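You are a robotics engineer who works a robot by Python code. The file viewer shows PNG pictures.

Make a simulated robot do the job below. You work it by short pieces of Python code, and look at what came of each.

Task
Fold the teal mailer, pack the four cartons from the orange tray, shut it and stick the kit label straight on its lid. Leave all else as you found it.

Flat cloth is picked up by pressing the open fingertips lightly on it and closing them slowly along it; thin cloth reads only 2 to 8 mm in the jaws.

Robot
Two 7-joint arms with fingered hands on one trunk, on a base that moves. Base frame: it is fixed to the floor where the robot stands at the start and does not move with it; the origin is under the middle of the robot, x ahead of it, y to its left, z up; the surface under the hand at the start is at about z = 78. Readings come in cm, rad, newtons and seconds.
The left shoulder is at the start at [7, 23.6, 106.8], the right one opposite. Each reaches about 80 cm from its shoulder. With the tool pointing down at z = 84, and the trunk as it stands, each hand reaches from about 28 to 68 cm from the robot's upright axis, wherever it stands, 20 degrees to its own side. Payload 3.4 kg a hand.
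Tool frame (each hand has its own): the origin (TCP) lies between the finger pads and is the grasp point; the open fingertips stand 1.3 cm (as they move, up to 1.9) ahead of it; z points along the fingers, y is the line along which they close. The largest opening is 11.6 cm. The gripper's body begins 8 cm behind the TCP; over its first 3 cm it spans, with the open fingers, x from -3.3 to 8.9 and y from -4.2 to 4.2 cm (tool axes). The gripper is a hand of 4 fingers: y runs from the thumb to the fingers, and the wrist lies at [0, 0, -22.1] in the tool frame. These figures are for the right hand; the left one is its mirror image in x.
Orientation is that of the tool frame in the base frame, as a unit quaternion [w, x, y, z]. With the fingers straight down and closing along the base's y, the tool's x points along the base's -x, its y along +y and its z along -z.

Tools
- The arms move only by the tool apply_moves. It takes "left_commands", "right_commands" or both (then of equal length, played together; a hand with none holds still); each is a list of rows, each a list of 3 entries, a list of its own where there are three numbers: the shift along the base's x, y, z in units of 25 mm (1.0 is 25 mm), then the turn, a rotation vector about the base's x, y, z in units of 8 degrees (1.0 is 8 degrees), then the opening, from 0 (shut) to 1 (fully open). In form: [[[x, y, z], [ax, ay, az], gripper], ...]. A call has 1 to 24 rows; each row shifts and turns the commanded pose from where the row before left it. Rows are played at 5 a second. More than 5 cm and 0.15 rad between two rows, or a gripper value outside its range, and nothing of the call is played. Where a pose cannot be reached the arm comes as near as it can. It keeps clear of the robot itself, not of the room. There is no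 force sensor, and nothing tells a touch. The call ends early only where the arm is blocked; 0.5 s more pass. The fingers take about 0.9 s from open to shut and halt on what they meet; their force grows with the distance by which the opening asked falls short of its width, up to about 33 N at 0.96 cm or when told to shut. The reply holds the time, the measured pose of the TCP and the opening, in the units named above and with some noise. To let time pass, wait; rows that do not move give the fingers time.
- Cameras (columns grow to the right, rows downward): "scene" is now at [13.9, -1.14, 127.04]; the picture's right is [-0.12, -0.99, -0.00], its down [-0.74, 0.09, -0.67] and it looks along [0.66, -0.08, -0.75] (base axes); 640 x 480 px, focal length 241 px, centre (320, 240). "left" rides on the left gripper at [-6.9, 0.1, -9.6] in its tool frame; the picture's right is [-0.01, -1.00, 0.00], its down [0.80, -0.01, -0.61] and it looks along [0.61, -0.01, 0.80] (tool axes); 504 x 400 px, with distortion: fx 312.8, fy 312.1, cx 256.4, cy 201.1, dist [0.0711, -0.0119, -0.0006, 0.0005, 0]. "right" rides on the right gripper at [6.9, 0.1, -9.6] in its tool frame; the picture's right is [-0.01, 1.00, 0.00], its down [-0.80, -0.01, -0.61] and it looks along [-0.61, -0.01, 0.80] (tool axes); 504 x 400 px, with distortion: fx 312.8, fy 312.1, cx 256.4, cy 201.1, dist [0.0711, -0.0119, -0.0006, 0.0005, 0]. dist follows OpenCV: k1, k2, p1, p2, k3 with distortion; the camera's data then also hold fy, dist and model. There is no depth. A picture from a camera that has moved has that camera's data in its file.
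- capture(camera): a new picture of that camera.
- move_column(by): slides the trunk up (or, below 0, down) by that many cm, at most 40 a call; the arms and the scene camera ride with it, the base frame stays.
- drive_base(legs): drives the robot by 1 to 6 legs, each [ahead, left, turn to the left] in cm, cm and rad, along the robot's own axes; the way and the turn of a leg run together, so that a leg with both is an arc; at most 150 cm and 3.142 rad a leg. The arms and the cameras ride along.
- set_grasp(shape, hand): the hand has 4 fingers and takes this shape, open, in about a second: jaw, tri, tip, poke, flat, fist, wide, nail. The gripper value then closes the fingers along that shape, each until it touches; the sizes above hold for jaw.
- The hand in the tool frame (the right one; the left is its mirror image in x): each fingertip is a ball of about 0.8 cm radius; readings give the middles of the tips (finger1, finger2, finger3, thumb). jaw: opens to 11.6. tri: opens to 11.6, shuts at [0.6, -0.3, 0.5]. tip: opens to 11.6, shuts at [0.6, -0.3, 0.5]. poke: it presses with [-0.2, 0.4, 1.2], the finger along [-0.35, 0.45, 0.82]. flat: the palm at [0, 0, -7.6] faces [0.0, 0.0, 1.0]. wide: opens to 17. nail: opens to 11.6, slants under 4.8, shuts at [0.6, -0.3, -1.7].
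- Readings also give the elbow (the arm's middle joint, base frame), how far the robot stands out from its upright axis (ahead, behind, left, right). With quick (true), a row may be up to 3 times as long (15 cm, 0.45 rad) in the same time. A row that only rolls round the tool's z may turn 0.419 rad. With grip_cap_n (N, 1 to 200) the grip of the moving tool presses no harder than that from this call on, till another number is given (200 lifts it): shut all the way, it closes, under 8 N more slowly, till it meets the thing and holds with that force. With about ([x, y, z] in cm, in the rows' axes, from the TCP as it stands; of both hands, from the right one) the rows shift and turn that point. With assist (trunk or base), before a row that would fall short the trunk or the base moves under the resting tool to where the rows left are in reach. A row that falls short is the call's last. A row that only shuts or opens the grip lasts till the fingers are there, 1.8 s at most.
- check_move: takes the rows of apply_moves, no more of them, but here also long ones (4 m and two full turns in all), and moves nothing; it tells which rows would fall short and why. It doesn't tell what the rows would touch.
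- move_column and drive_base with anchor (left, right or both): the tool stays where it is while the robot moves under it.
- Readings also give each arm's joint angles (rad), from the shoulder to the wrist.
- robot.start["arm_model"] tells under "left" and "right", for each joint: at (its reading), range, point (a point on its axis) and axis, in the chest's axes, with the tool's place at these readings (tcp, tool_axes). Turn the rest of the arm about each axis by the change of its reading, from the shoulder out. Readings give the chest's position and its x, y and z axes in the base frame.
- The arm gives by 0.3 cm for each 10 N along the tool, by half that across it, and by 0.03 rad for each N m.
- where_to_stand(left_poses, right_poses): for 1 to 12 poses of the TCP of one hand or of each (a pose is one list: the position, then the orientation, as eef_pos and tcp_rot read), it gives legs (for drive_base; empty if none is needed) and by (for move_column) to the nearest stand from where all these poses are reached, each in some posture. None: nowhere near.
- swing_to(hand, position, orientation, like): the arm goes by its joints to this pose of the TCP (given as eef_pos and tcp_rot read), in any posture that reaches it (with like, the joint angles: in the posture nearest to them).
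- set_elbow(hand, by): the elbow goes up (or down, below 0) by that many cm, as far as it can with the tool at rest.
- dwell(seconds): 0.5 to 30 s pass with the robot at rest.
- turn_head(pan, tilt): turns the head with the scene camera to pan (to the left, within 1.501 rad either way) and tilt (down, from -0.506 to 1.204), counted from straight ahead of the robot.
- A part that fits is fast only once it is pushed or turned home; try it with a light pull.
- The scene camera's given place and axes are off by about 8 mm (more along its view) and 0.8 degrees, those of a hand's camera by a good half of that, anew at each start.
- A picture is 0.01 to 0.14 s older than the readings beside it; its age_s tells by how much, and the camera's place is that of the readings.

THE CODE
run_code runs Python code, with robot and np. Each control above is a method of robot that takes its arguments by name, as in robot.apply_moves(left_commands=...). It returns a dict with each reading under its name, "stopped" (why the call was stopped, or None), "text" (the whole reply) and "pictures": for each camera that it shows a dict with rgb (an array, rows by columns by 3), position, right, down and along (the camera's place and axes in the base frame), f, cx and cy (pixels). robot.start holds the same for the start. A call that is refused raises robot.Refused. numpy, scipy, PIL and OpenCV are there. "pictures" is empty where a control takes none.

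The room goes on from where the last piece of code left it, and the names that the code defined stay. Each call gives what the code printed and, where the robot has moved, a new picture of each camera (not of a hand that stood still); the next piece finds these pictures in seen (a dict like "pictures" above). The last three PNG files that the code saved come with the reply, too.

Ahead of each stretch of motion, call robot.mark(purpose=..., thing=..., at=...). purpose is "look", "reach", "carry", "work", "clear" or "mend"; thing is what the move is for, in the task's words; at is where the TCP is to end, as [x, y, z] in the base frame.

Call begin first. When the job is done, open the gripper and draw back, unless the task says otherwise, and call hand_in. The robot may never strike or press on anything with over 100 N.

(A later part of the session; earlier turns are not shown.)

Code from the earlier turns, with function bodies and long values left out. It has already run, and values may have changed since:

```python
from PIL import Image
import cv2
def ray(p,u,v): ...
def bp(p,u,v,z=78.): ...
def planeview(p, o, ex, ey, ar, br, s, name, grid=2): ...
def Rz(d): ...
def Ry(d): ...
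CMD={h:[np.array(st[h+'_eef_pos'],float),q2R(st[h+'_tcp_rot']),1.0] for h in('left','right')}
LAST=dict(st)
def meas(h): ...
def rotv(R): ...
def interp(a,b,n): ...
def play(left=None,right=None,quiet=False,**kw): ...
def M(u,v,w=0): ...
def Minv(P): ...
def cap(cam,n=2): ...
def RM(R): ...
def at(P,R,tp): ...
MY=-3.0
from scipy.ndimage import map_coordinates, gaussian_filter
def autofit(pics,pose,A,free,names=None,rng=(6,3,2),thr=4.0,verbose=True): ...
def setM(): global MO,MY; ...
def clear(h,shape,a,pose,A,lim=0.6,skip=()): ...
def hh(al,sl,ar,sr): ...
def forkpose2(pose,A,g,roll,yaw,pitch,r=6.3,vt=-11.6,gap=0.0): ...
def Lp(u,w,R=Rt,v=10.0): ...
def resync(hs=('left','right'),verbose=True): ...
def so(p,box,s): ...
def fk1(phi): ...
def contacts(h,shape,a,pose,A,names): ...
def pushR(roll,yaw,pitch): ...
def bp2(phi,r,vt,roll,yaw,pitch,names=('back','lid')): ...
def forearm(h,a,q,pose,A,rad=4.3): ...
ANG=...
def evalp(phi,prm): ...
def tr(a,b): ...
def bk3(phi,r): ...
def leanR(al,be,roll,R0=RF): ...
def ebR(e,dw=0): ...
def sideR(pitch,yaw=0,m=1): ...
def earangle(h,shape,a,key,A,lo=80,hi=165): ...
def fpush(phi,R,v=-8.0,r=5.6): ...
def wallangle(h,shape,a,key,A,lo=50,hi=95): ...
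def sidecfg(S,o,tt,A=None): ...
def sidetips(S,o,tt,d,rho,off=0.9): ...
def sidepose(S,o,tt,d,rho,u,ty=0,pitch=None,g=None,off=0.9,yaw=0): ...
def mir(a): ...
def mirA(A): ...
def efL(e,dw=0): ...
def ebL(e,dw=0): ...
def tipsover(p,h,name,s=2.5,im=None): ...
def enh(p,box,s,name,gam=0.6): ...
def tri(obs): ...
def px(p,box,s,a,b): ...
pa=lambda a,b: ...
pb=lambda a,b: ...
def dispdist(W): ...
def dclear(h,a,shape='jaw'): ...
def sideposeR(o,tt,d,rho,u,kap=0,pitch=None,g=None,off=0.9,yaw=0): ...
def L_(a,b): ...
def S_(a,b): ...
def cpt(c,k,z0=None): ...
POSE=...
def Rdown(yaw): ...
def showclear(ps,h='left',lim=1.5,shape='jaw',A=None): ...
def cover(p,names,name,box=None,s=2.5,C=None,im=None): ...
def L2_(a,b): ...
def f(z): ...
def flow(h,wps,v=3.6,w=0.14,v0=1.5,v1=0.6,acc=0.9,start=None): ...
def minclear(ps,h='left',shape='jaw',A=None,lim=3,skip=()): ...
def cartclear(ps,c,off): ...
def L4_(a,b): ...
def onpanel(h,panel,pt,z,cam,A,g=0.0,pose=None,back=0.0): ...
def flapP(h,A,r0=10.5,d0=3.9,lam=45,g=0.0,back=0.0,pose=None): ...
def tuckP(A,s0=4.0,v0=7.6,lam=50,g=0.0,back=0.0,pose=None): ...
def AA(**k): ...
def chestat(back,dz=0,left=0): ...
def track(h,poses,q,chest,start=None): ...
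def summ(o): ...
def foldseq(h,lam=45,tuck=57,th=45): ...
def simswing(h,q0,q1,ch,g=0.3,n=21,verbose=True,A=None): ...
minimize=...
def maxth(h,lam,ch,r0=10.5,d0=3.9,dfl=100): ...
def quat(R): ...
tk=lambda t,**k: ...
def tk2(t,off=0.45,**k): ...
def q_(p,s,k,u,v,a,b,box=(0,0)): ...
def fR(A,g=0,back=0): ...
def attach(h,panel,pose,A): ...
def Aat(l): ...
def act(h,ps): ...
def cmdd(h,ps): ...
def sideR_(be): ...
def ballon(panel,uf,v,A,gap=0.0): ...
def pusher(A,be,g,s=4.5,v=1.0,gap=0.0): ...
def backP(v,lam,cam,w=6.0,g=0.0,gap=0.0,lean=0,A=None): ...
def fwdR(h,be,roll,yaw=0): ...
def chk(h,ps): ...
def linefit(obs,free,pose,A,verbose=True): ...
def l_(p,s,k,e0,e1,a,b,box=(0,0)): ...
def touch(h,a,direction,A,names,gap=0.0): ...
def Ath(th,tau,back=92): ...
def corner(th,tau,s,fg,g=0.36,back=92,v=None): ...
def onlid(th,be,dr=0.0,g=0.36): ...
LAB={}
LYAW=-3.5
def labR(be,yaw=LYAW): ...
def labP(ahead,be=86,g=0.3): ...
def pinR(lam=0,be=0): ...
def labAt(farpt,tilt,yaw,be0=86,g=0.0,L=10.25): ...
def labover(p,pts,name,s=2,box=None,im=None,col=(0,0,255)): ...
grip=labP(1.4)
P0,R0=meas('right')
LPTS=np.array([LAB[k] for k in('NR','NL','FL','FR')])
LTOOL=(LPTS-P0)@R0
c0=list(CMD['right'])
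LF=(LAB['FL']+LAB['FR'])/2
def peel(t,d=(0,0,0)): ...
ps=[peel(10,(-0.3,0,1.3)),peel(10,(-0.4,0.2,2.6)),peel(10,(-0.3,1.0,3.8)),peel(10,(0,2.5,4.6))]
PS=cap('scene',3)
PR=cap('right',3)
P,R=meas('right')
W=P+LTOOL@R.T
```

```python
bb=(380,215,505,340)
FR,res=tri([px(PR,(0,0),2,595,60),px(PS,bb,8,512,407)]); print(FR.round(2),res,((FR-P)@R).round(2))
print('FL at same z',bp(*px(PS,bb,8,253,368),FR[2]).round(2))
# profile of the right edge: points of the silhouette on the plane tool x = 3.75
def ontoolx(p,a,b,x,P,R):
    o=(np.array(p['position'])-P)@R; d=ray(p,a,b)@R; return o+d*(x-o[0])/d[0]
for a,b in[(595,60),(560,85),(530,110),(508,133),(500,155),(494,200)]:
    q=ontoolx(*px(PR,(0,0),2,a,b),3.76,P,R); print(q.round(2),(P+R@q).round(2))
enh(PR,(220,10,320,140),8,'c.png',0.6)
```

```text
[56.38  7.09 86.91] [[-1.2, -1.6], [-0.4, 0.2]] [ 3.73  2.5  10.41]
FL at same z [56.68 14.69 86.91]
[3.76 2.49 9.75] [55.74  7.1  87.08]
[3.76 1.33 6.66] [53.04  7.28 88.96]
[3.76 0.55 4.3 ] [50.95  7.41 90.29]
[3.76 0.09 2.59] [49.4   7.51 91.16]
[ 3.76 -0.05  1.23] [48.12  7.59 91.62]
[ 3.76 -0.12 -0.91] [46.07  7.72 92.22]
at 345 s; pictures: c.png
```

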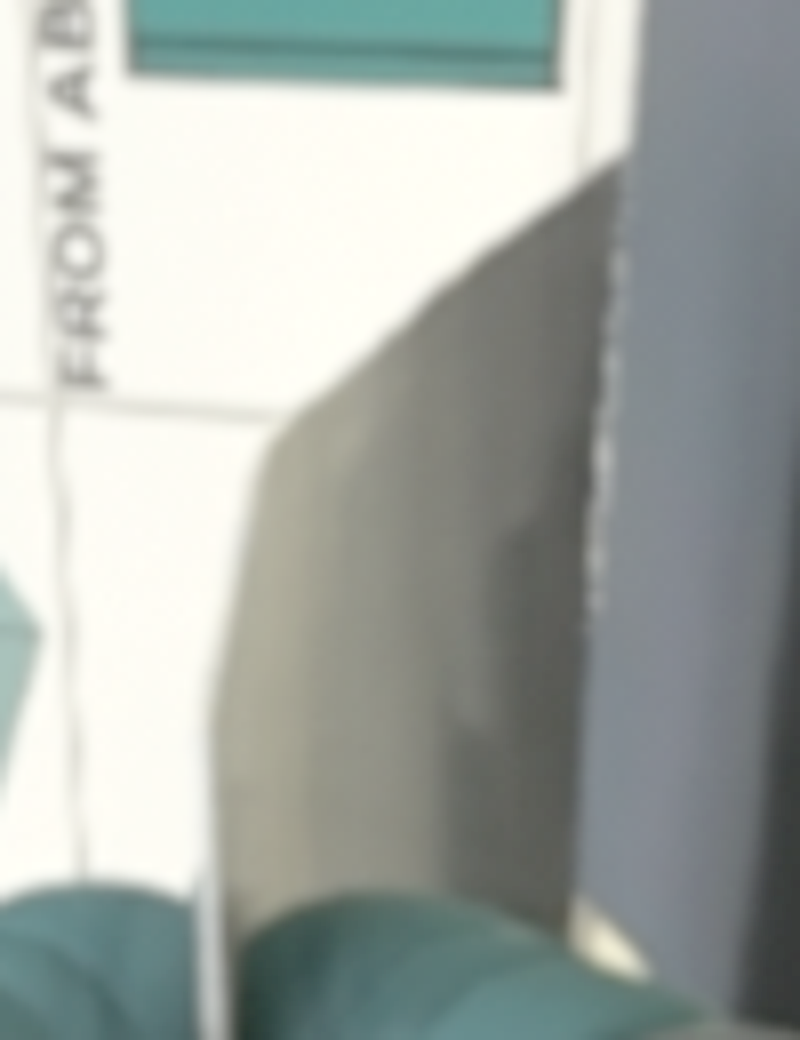

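```python
PL=cap('left',3); PS=cap('scene',4)
po1,_=autofit([PS],POSE,ANG,['x','y','yaw'],names=['back','front','oR','oL','sR','sL'],rng=(2,2))
po2,A2=autofit([PL],POSE,ANG,['x','yaw','back'],names=['back','lid'],rng=(3,2))
def edgefit(im,p0,p1,half=10,n=40,chan=None):
    "sub-pixel straight edge between two rough end points in a rectified picture"
    g=im.astype(float) if chan is None else chan; g=g.mean(2) if g.ndim==3 else g
    p0,p1=np.array(p0,float),np.array(p1,float); t=(p1-p0)/np.linalg.norm(p1-p0); nn=np.array([-t[1],t[0]]); pts=[]
    for k in np.linspace(0,1,n):
        c=p0+(p1-p0)*k; s=np.arange(-half,half+.01,0.25); pr=np.mean([map_coordinates(g,[c[1]+nn[1]*s+t[1]*j,c[0]+nn[0]*s+t[0]*j],order=1) for j in(-2,0,2)],0)
        d=np.abs(np.gradient(pr)); w_=np.clip(d-0.5*d.max(),0,None); pts.append(c+nn*(s*w_).sum()/w_.sum())
    return np.array(pts)
def topview(p,name,w=7.75,S=30,ur=(-11,11),vr=(-15,15)):
    "lid plane seen from above in the mailer frame: up = +u, left = +v"
    return planeview(p,M(0,0,w),Rz(MY)@[0,-1,0],Rz(MY)@[-1,0,0],(-vr[1],-vr[0]),(-ur[1],-ur[0]),S,name,grid=0)
ims=[topview(PS,None),topview(PL,None)]
for im in ims:
    for u in(-7.8,7.55): cv2.line(im,(0,int((11-u)*30)),(900,int((11-u)*30)),(255,0,0),1)
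    for v in(-12.14,12.14,-11.1,11.1): cv2.line(im,(int((15-v)*30),0),(int((15-v)*30),660),(255,0,0),1)
Image.fromarray(np.clip(ims[0]*1.6,0,255).astype(np.uint8)).save('a.png'); Image.fromarray(ims[1]).save('b.png')
```

```text
72 pts {'x': (57.21, 0.12), 'y': (29.81, 0.06), 'yaw': (-1.82, 0.74)} med 0.32
29 pts {'x': (57.13, 0.05), 'yaw': (-3.24, 0.41), 'back': (90.65, 0.41)} med 0.1
at 345 s; pictures: a.png, b.png
```

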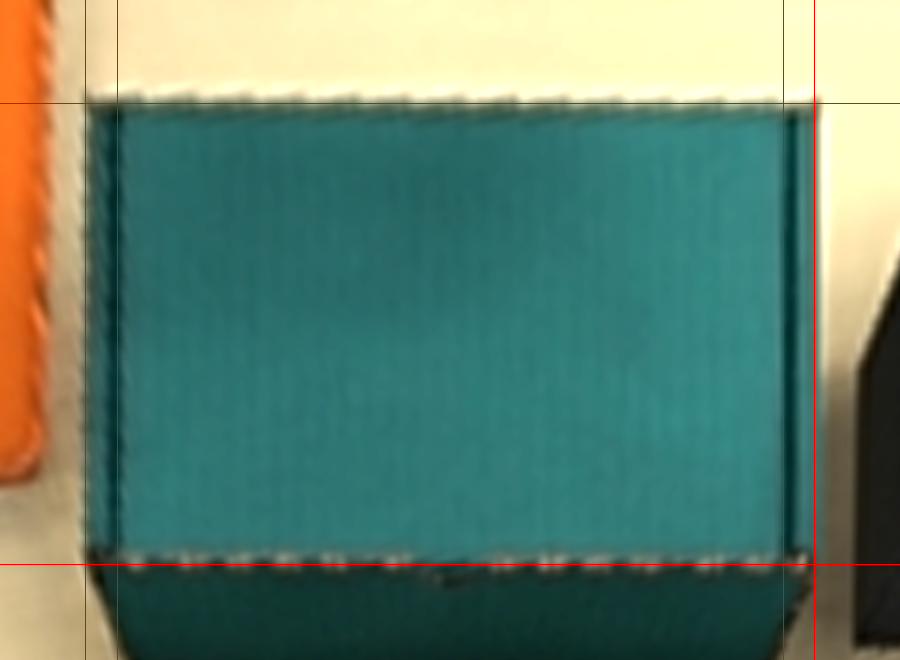

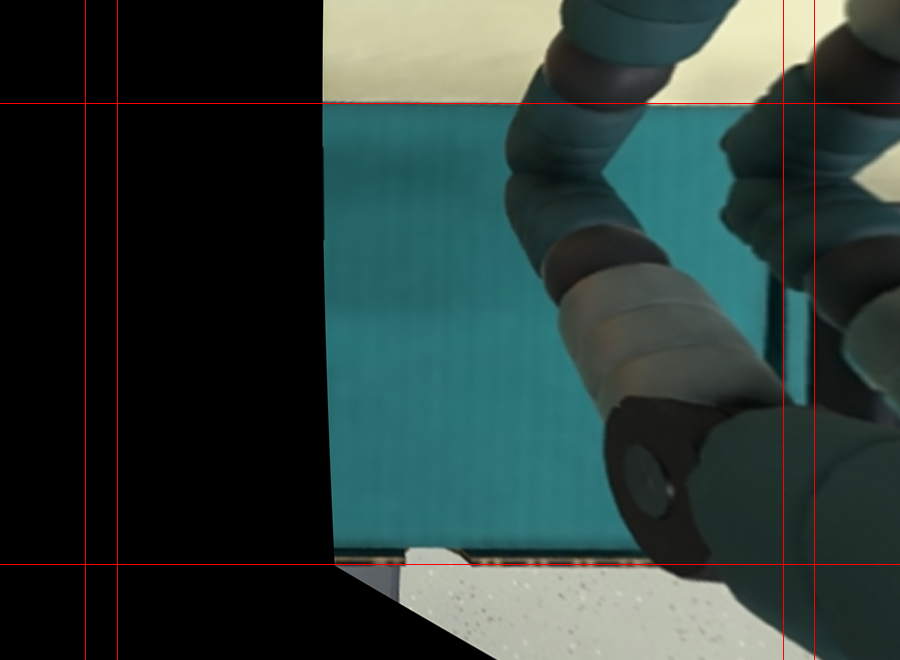

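```python
POSE[:]=[57.1,29.9,78.03,-3.15,0,0]; setM(); ANG.update(back=90.7,lid=90)
Pm,Rm=meas('right'); cR=list(CMD['right'])
PIN=np.array([-0.1,-0.1,0.15])     # middle of the pinch line on the label, tool frame
def holdP(u,w,p,v=-1.9,g=0.0):
    "pinch line at (u,v,w), hand pitched p below level, label heading = box heading"
    R=Rz(MY+0.2-LYAW)@labR(90-p); R=Rz(MY+3.38)@labR(90-p); return [at(M(u,v,w),R,PIN),R,g]
print(np.degrees(rotv(holdP(0,0,14)[1]@cR[1].T)).round(2))
h1=holdP(-3.2,14.0,16)
ps=flow('right',[(cR[0]+[1.2,2.5,1.2],None,None),(M(-4.6,-10,15.4),h1[1],None),(h1[0]+[0,-1.2,0.8],None,None),h1],v=2.6,v0=1.0,v1=0.5,acc=0.5)
print(len(ps),chk('right',ps+[holdP(-3.5,12.5,18),holdP(-4.3,10.9,27),holdP(-4.4,10.4,32)]),min(hh(CMD['left'],'jaw',a,'jaw') for a in ps),[round(Minv(a[0])[2],1) for a in ps])
play(right=ps)
PS=cap('scene',3); PR=cap('right',3); PL=cap('left',3)
TGT=[M(u,v,7.8) for u,v in[(-5.85,-5.8),(-5.85,2.0),(5.8,2.0),(5.8,-5.8)]]
labover(PR,TGT,'c.png'); labover(PL,TGT,'b.png'); labover(PS,TGT,'a.png',8,(290,200,420,320))
```

```text
[0.   0.   0.23]
10 every row is in reach (4.5, 'f++_5', 'f--_2') [np.float64(14.5), np.float64(15.0), np.float64(15.2), np.float64(15.4), np.float64(15.4), np.float64(15.3), np.float64(15.1), np.float64(14.8), np.float64(14.4), np.float64(13.9)]
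t 347.6
right pos [53.6  28.09 91.96] err [-0.02  0.   -0.02] rot err deg [ 0.  -0.1  0. ] w 0.81 q [0.485, 0.328, -1.318, 2.032, -0.702, -1.489, -1.836] elb [24.46, 0.26, 93.18]
at 348 s; pictures: scene, right, c.png, b.png, a.png
```

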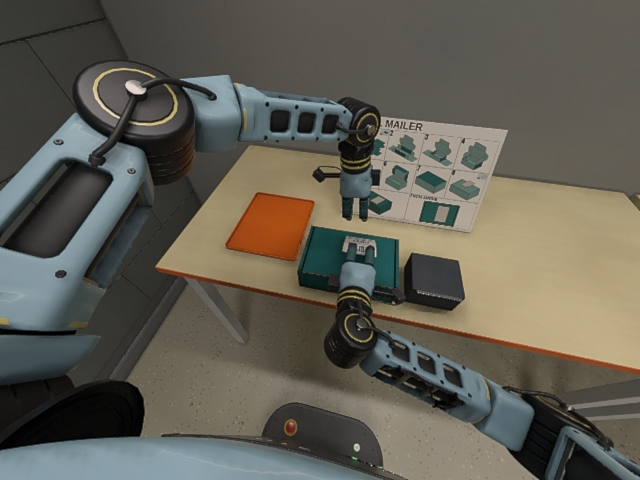

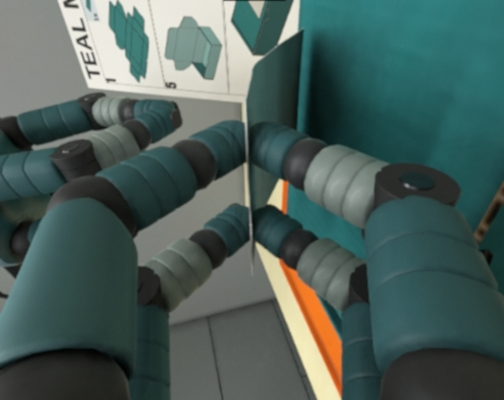

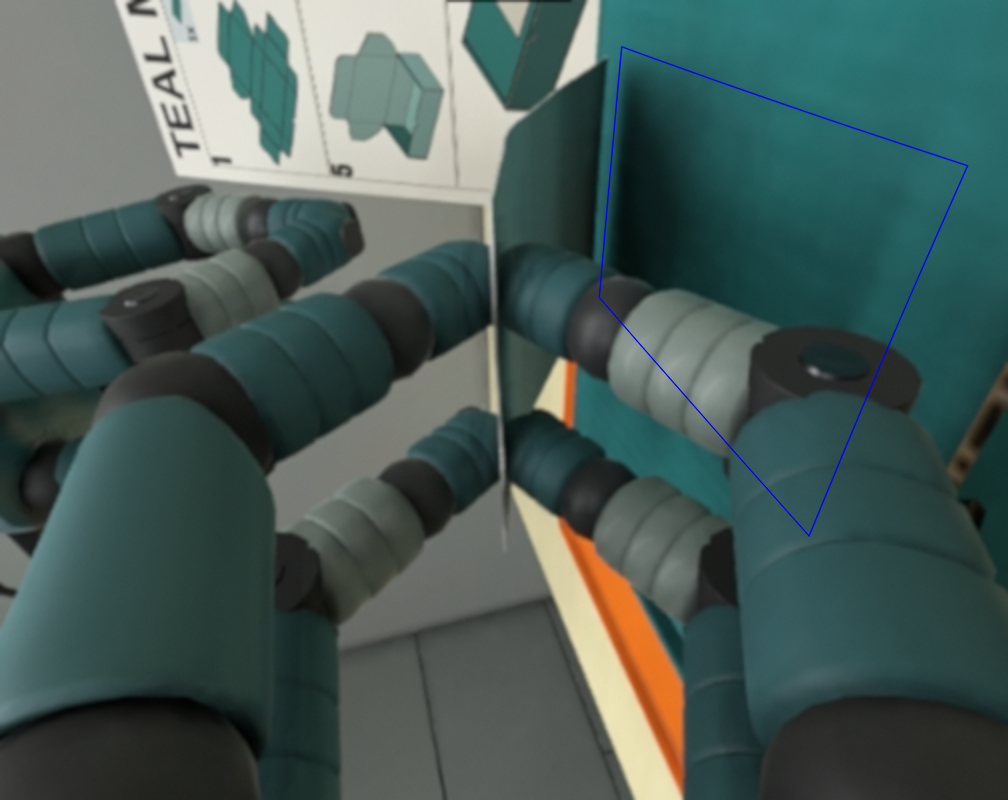

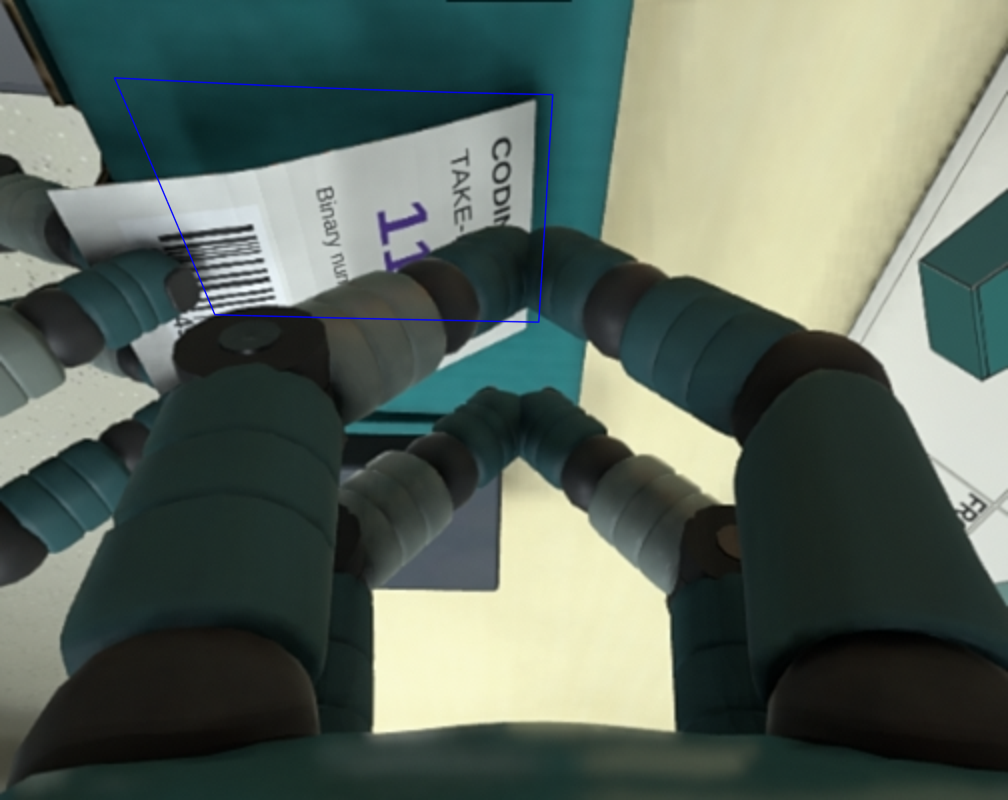

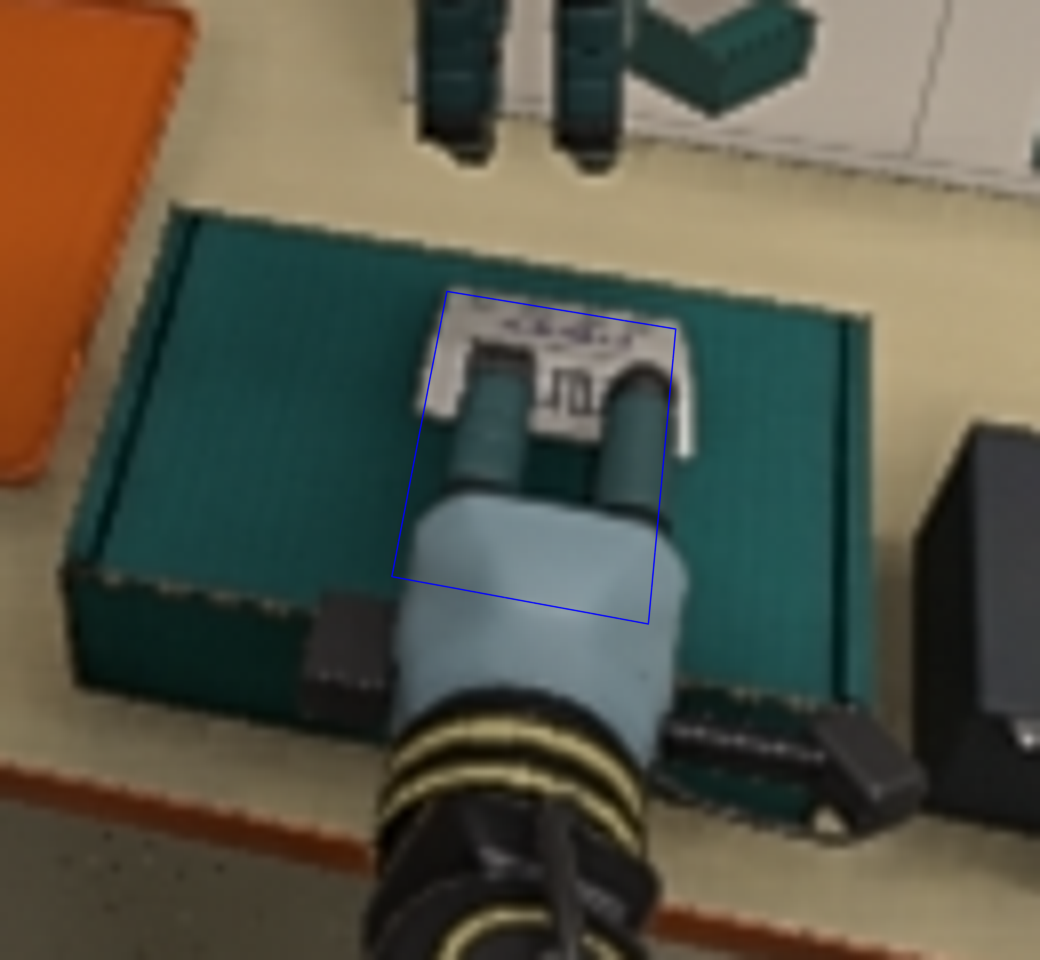

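```python
bb=(290,200,420,320)
FR,r1=tri([px(PR,(0,0),2,607,59),px(PL,(0,0),2,527,323)]); NL,r2=tri([px(PL,(0,0),2,47,192),px(PR,(0,0),2,505,556)])
print('FR',Minv(FR).round(2),r1,'NL',Minv(NL).round(2),r2)
print('FL at that z',Minv(bp(*px(PL,(0,0),2,536,100),FR[2])).round(2),'scene',tri([px(PL,(0,0),2,536,100),px(PS,bb,8,443,287)])[0].round(2))
Pm,Rm=meas('right'); print('near corners by grasp',[Minv(Pm+Rm@q).round(2) for q in LTOOL[:2]])
wz=Minv(FR)[2]
im=topview(PL,None,w=wz,S=40); lidim=topview(PL,None,w=7.75,S=40)
def linang(pts):
    c=pts.mean(0); d=np.linalg.svd(pts-c)[2][0]; d*=np.sign(d[np.argmax(np.abs(d))]); return round(float(np.degrees(np.arctan2(d[1],d[0]))),2),c.round(1)
def uvpx(u,v,S=40): return ((15-v)*S,(11-u)*S)
fl=Minv(bp(*px(PL,(0,0),2,536,100),FR[2]))
print('label far edge',linang(edgefit(im,uvpx(fl[0],fl[1]-0.3),uvpx(fl[0],fl[1]-3.2))),'lid back edge',linang(edgefit(lidim,uvpx(7.7,4),uvpx(7.7,-2.2))),'front',linang(edgefit(lidim,uvpx(-7.75,3.5),uvpx(-7.75,1.6),half=6)))
Image.fromarray(im).save('a.png')
```

```text
FR [ 5.4  -5.53  8.33] [[0.8, 1.0], [0.3, 0.9]] NL [-4.35  2.15 14.23] [[-1.5, -0.6], [0.0, -1.1]]
FL at that z [5.35 2.04 8.33] scene [62.55 31.71 86.54]
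near corners by grasp [array([-4.37, -5.81, 14.32]), array([-4.36,  2.01, 14.32])]
label far edge (-0.44, array([588.5, 226.3])) lid back edge (-0.06, array([564. , 133.6])) front (-0.39, array([498. , 752.2]))
at 348 s; pictures: a.png
```

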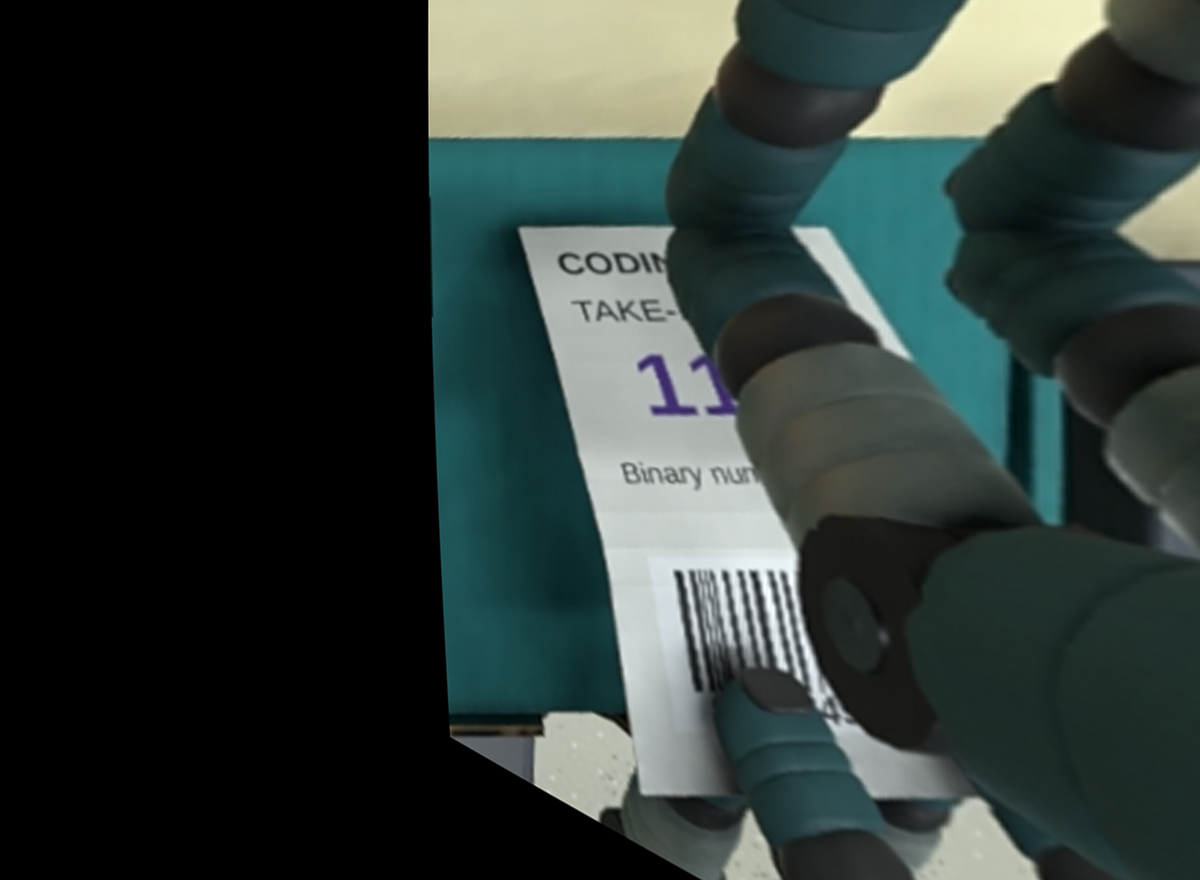

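```python
NS=6; LL=11.62; SEG=LL/NS; OVER=1.19   # label length behind the pinch
def shape(p,h,k,floor=True):
    "chain from the pinch (0,h); returns node positions"
    def nodes(a):
        ang=np.radians(p)+np.r_[0,np.cumsum(a)]; L=np.r_[SEG-OVER,[SEG]*(NS-1)]
        return np.c_[np.r_[0,np.cumsum(L*np.cos(ang))],h-np.r_[0,np.cumsum(L*np.sin(ang))]]
    def E(a):
        n=nodes(a); return 0.5*k*(a**2).sum()+((n[2:,1]+n[1:-1,1])/2).sum()+(2000*(np.minimum(n[:,1],0)**2).sum() if floor else 0)
    return nodes(minimize(E,np.zeros(NS-1),method='BFGS').x)
for k in(60,80,100,120): print(k,shape(16,6.2,k,False)[-1].round(2))
ks=np.array([60,70,80,90,100,120,140]); KL=float(np.interp(0.53,[shape(16,6.2,k,False)[-1][1] for k in ks],ks)); print(KL,shape(16,6.2,KL,False).round(2).tolist())
key=[(16,5.7),(18,5.0),(21,4.3),(24,3.7),(27,3.2),(30,2.8)]; LAY=[]
du=(5.38+3.2)-shape(16,6.2,KL,False)[-1][0]; print('du',du)
for p,h in key:
    n=shape(p,h,KL); u=5.78-n[-1][0]-du*(h-2)/4.2; a=holdP(u,7.8+h,p,v=-1.95); LAY.append(a)
    print(p,h,'u',round(u,2),'heights',n[:,1].round(2),clear('right','jaw',a,POSE,ANG,1.5))
print(chk('right',LAY))
```

```text
60 [ 7.46 -0.86]
80 [ 8.09 -0.21]
100 [8.5  0.29]
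120 [8.78 0.67]
112.4945708131036 [[0.0, 6.2], [0.72, 5.99], [2.45, 5.13], [4.08, 4.08], [5.64, 2.93], [7.17, 1.74], [8.68, 0.54]]
du -0.10454186238689189
16 5.7 u -2.81 heights [5.7  5.49 4.63 3.58 2.43 1.24 0.04] {}
18 5.0 u -3.27 heights [ 5.    4.77  3.94  3.    2.    1.   -0.  ] {'front': (1.43, 'f++_5')}
21 4.3 u -3.66 heights [ 4.3   4.03  3.22  2.38  1.55  0.76 -0.  ] {'front': (1.12, 'f++_5'), 'lid': (1.45, 'f-+_5'), 'tuck': (1.45, 'f-+_5')}
24 3.7 u -3.91 heights [ 3.7   3.4   2.59  1.83  1.15  0.55 -0.  ] {'front': (0.88, 'f++_4'), 'lid': (1.13, 'f-+_4'), 'tuck': (1.13, 'f-+_4')}
27 3.2 u -4.07 heights [ 3.2   2.86  2.05  1.36  0.8   0.36 -0.  ] {'front': (0.64, 'f++_4'), 'lid': (0.95, 'f-+_4'), 'tuck': (0.95, 'f-+_4')}
30 2.8 u -4.15 heights [ 2.8   2.43  1.6   0.96  0.5   0.2  -0.  ] {'front': (0.51, 'f++_4'), 'lid': (0.73, 'f-+_3'), 'tuck': (0.73, 'f++_3')}
every row is in reach
at 348 s; pictures: scene
```

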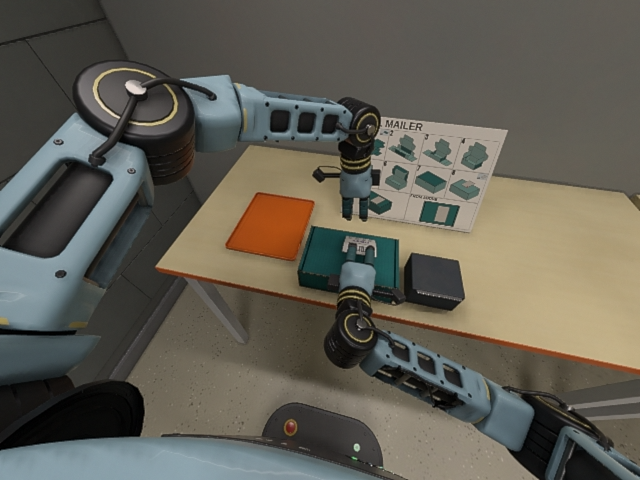

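```python
first=[LAY[0][0]+[0,0,0.35],LAY[0][1],0.0]
psR=[first]+LAY
pl1=[M(4.4,-1.9,12.0),pinR(0,0),0.0]; psL=interp(CMD['left'],pl1,len(psR))
print(min(hh(a,'jaw',b,'jaw') for a,b in zip(psL,psR)),hh([M(4.4,-1.9,9),pinR(0,0),0],'jaw',LAY[-1],'jaw'))
play(left=psL,right=psR)
PS=cap('scene',3); PR=cap('right',3); PL=cap('left',3)
labover(PR,TGT,'c.png'); labover(PL,TGT,'b.png'); labover(PS,TGT,'a.png',8,(290,200,420,320))
```

```text
(3.7, 'f-+_5', 'f--_3') (2.6, 'f-+_5', 'f--_0')
t 350.3
left pos [61.4  27.77 89.88] err [ 0.01  0.01 -0.15] rot err deg [ 0.2  0.2 -0. ] w 0.01 q [1.799, -0.021, -2.168, 1.005, -1.028, 1.22, 0.876] elb [41.85, 49.86, 121.45]
right pos [52.63 28.14 88.58] err [-0.04  0.05 -0.04] rot err deg [ 0.1 -0.  -0. ] w 0.81 q [0.459, 0.298, -1.234, 2.039, -0.457, -1.543, -1.934] elb [23.9, 0.99, 92.86]
at 350 s; pictures: scene, right, left, c.png, b.png, a.png
```

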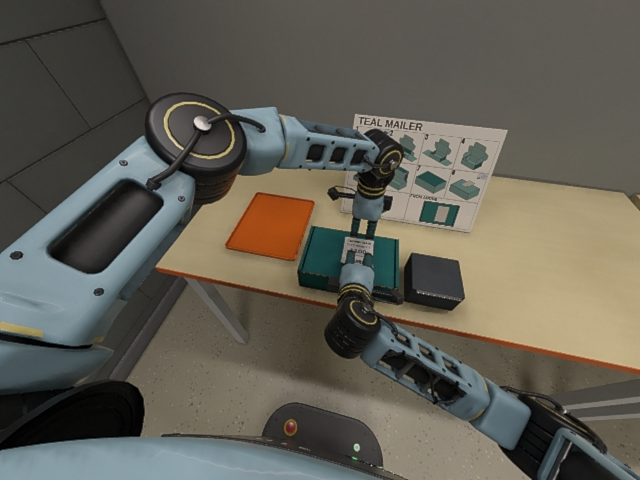

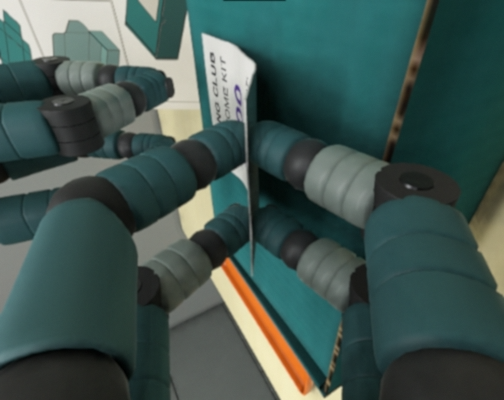

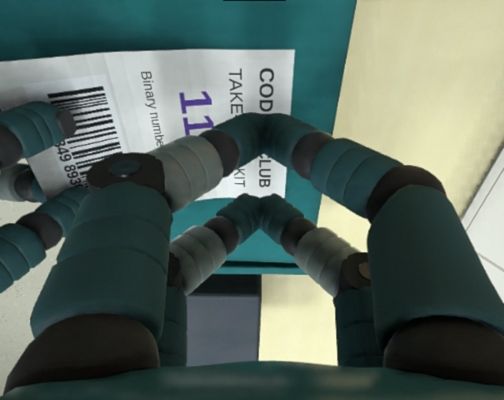

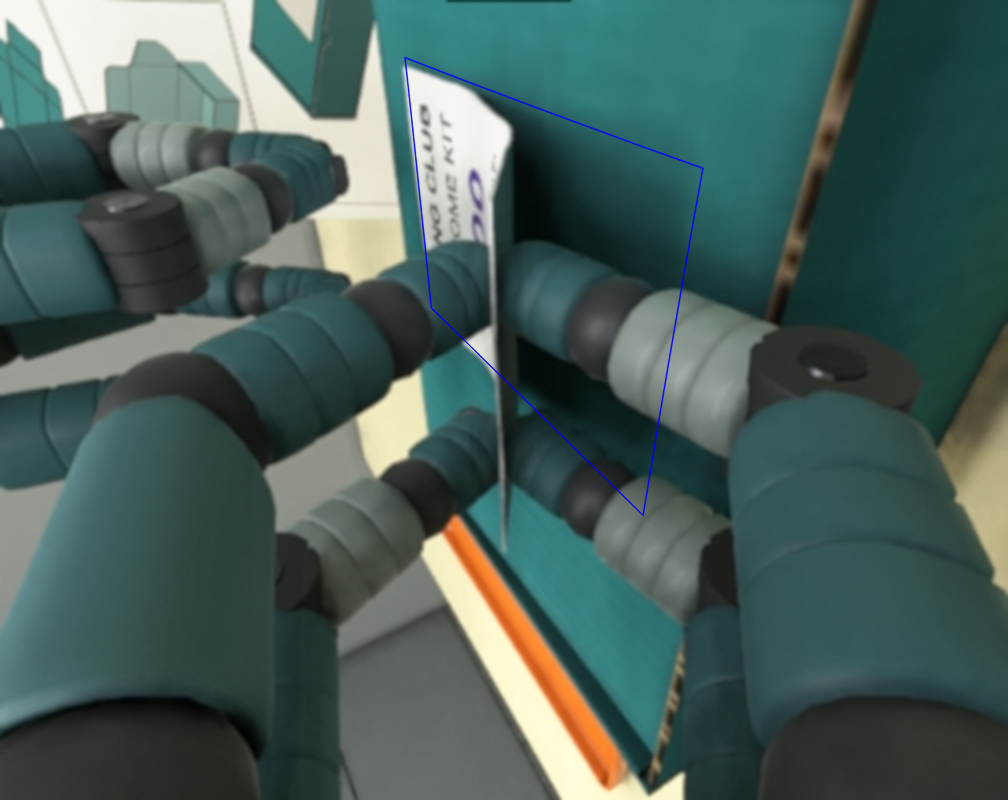

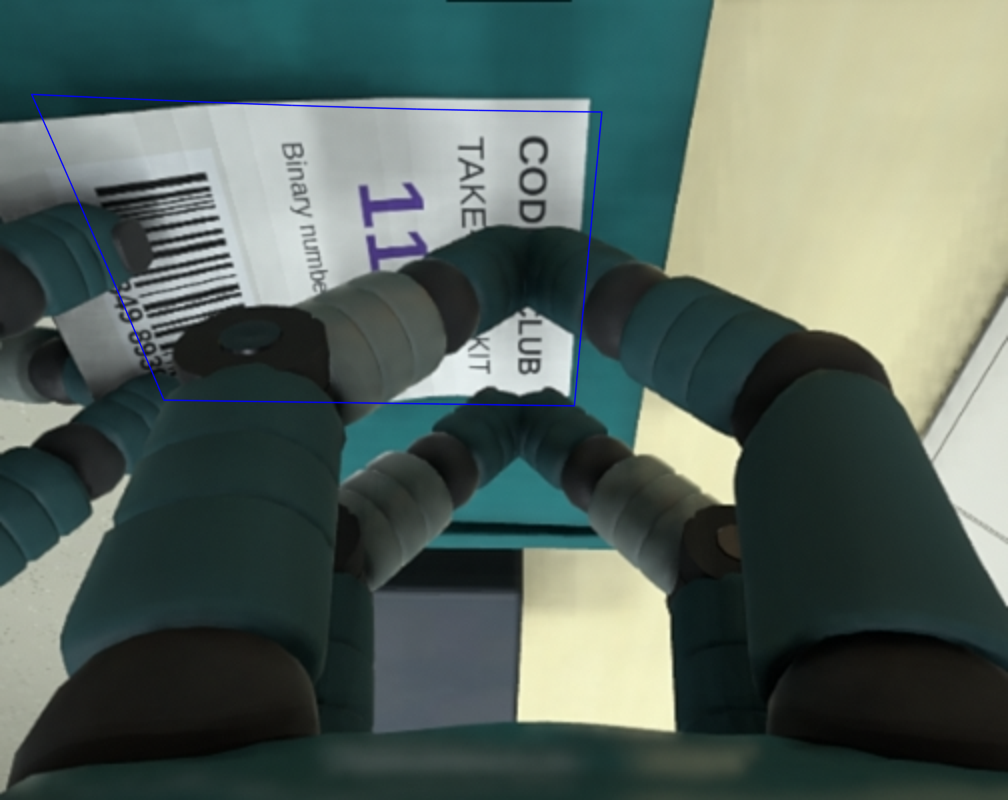

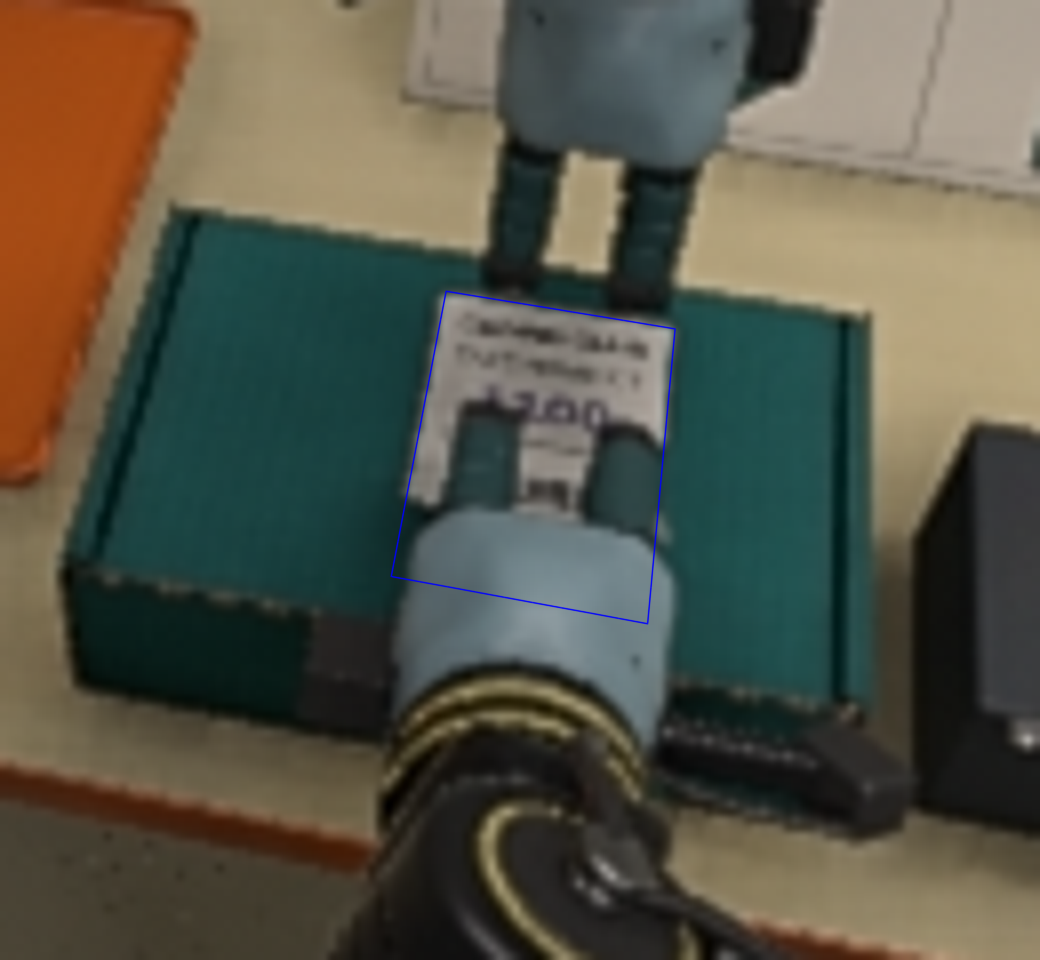

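```python
im=topview(PL,'a.png',w=7.8,S=40)
P_=lambda a,b: Minv(bp(*px(PL,(0,0),2,a,b),78.03+7.8))
print('FL',P_(590,99).round(2),'FR',P_(571,398).round(2),'back edge',P_(712,5).round(2),P_(668,260).round(2),P_(640,420).round(2),'lid right edge',P_(460,521).round(2),P_(585,524).round(2))
e1=edgefit(im,uvpx(5.65,1.9),uvpx(5.65,-0.2)); e2=edgefit(im,uvpx(5.65,-3.6),uvpx(5.65,-5.0)); print('label',linang(np.vstack([e1,e2])))
e3=edgefit(im,uvpx(7.65,3.5),uvpx(7.65,-1.0)); print('lid',linang(e3))
```

```text
FL [5.54 2.23 7.8 ] FR [ 5.7  -5.53  7.8 ] back edge [7.69 3.83 7.8 ] [ 7.76 -1.29  7.8 ] [ 7.77 -6.31  7.8 ] lid right edge [  2.32 -10.77   7.8 ] [  6.53 -10.84   7.8 ]
label (-0.78, array([669. , 216.7]))
lid (-0.05, array([550. , 131.6]))
at 350 s; pictures: a.png
```

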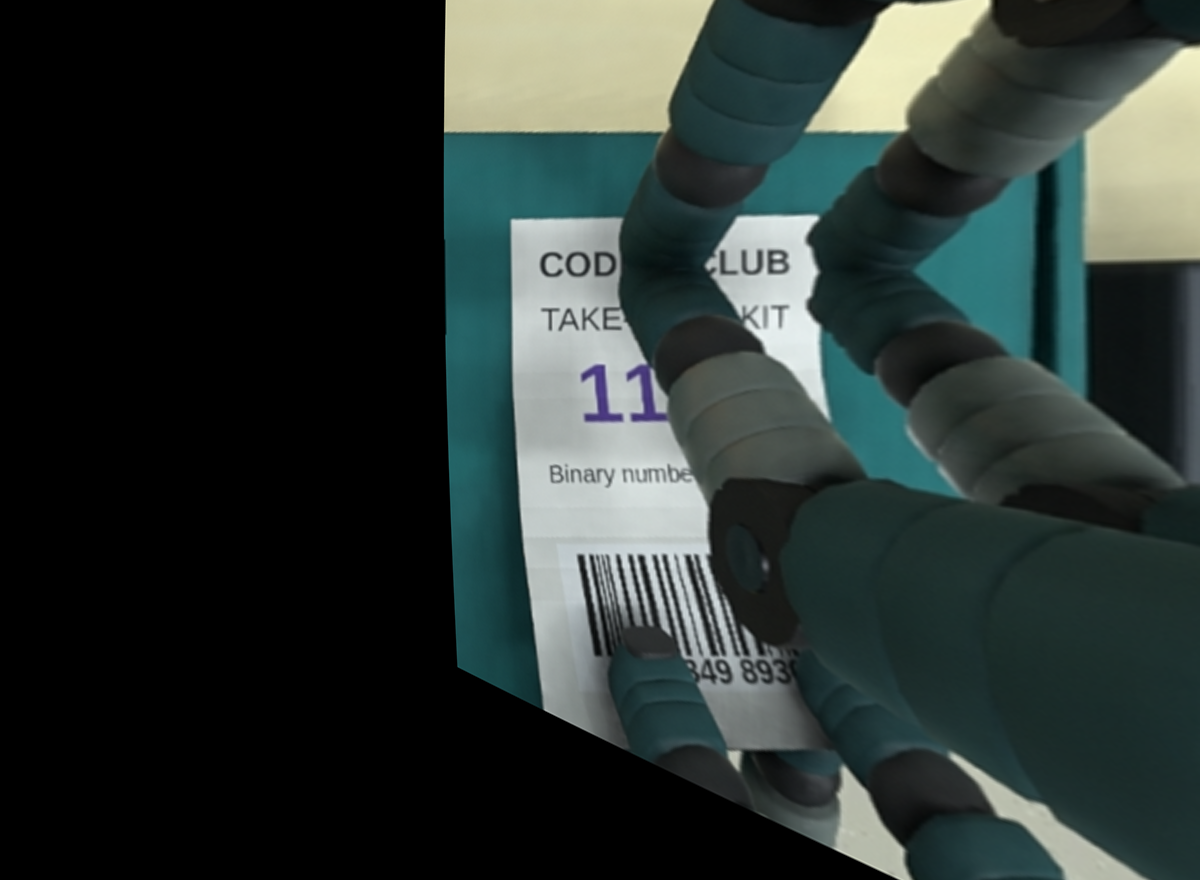

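```python
robot.mark(purpose='work',thing='kit label',at=M(4.2,-1.85,8.85).tolist())
play(left=[[M(4.25,-1.85,w),pinR(0,0),0.0] for w in(10.6,9.7,9.2,8.85,8.85)]); print(LAST['left_fingertips'])
a=list(CMD['right']); up=a[1][:,1]*np.sign(a[1][2,1]); bk_=Rz(MY)@np.array([-1.,0,0])
psR=[[a[0]+up*0.4,a[1],0.08],[a[0]+up*0.85,a[1],0.17]]+[[a[0]+up*0.85+bk_*d+[0,0,-dz],a[1],0.17] for d,dz in[(0.7,0),(1.5,0.1),(2.5,0.2),(3.8,0.2),(5.5,0)]]
print([clear('right','jaw',q,POSE,ANG,1.0).get('front') for q in psR],chk('right',psR))
robot.mark(purpose='clear',thing='kit label',at=psR[-1][0].tolist())
play(right=psR,grip_cap_n=200)
PS=cap('scene',3); PR=cap('right',3); PL=cap('left',3)
labover(PR,TGT,'c.png'); labover(PL,TGT,'b.png'); labover(PS,TGT,'a.png',8,(290,200,420,320))
```

```text
t 351.3
left pos [61.19 27.87 87.39] err [-0.05  0.05  0.51] rot err deg [ 0.1 -0.1  0.2] w 0.01 q [1.744, -0.03, -2.189, 0.988, -1.051, 1.175, 0.876] elb [41.66, 49.18, 119.81]
[[-1.84, 0.44, 0.42], [1.88, 0.51, 0.47], [1.84, -0.27, 0.43], [-1.93, -0.42, 0.26]]
[(0.6, 'f++_4'), (0.7, 'f++_3'), (0.69, 'f++_3'), (0.63, 'f++_2'), (0.59, 'f++_1'), (0.7, 'f++_0'), None] every row is in reach
t 353.2
right pos [47.65 28.35 89.27] err [ 0.05 -0.02 -0.08] rot err deg [ 0.2 -0.1  0.1] w 1.79 q [0.4, 0.319, -1.316, 2.168, -0.548, -1.653, -1.923] elb [22.36, 0.81, 92.48]
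at 353 s; pictures: scene, right, left, c.png, b.png, a.png
```

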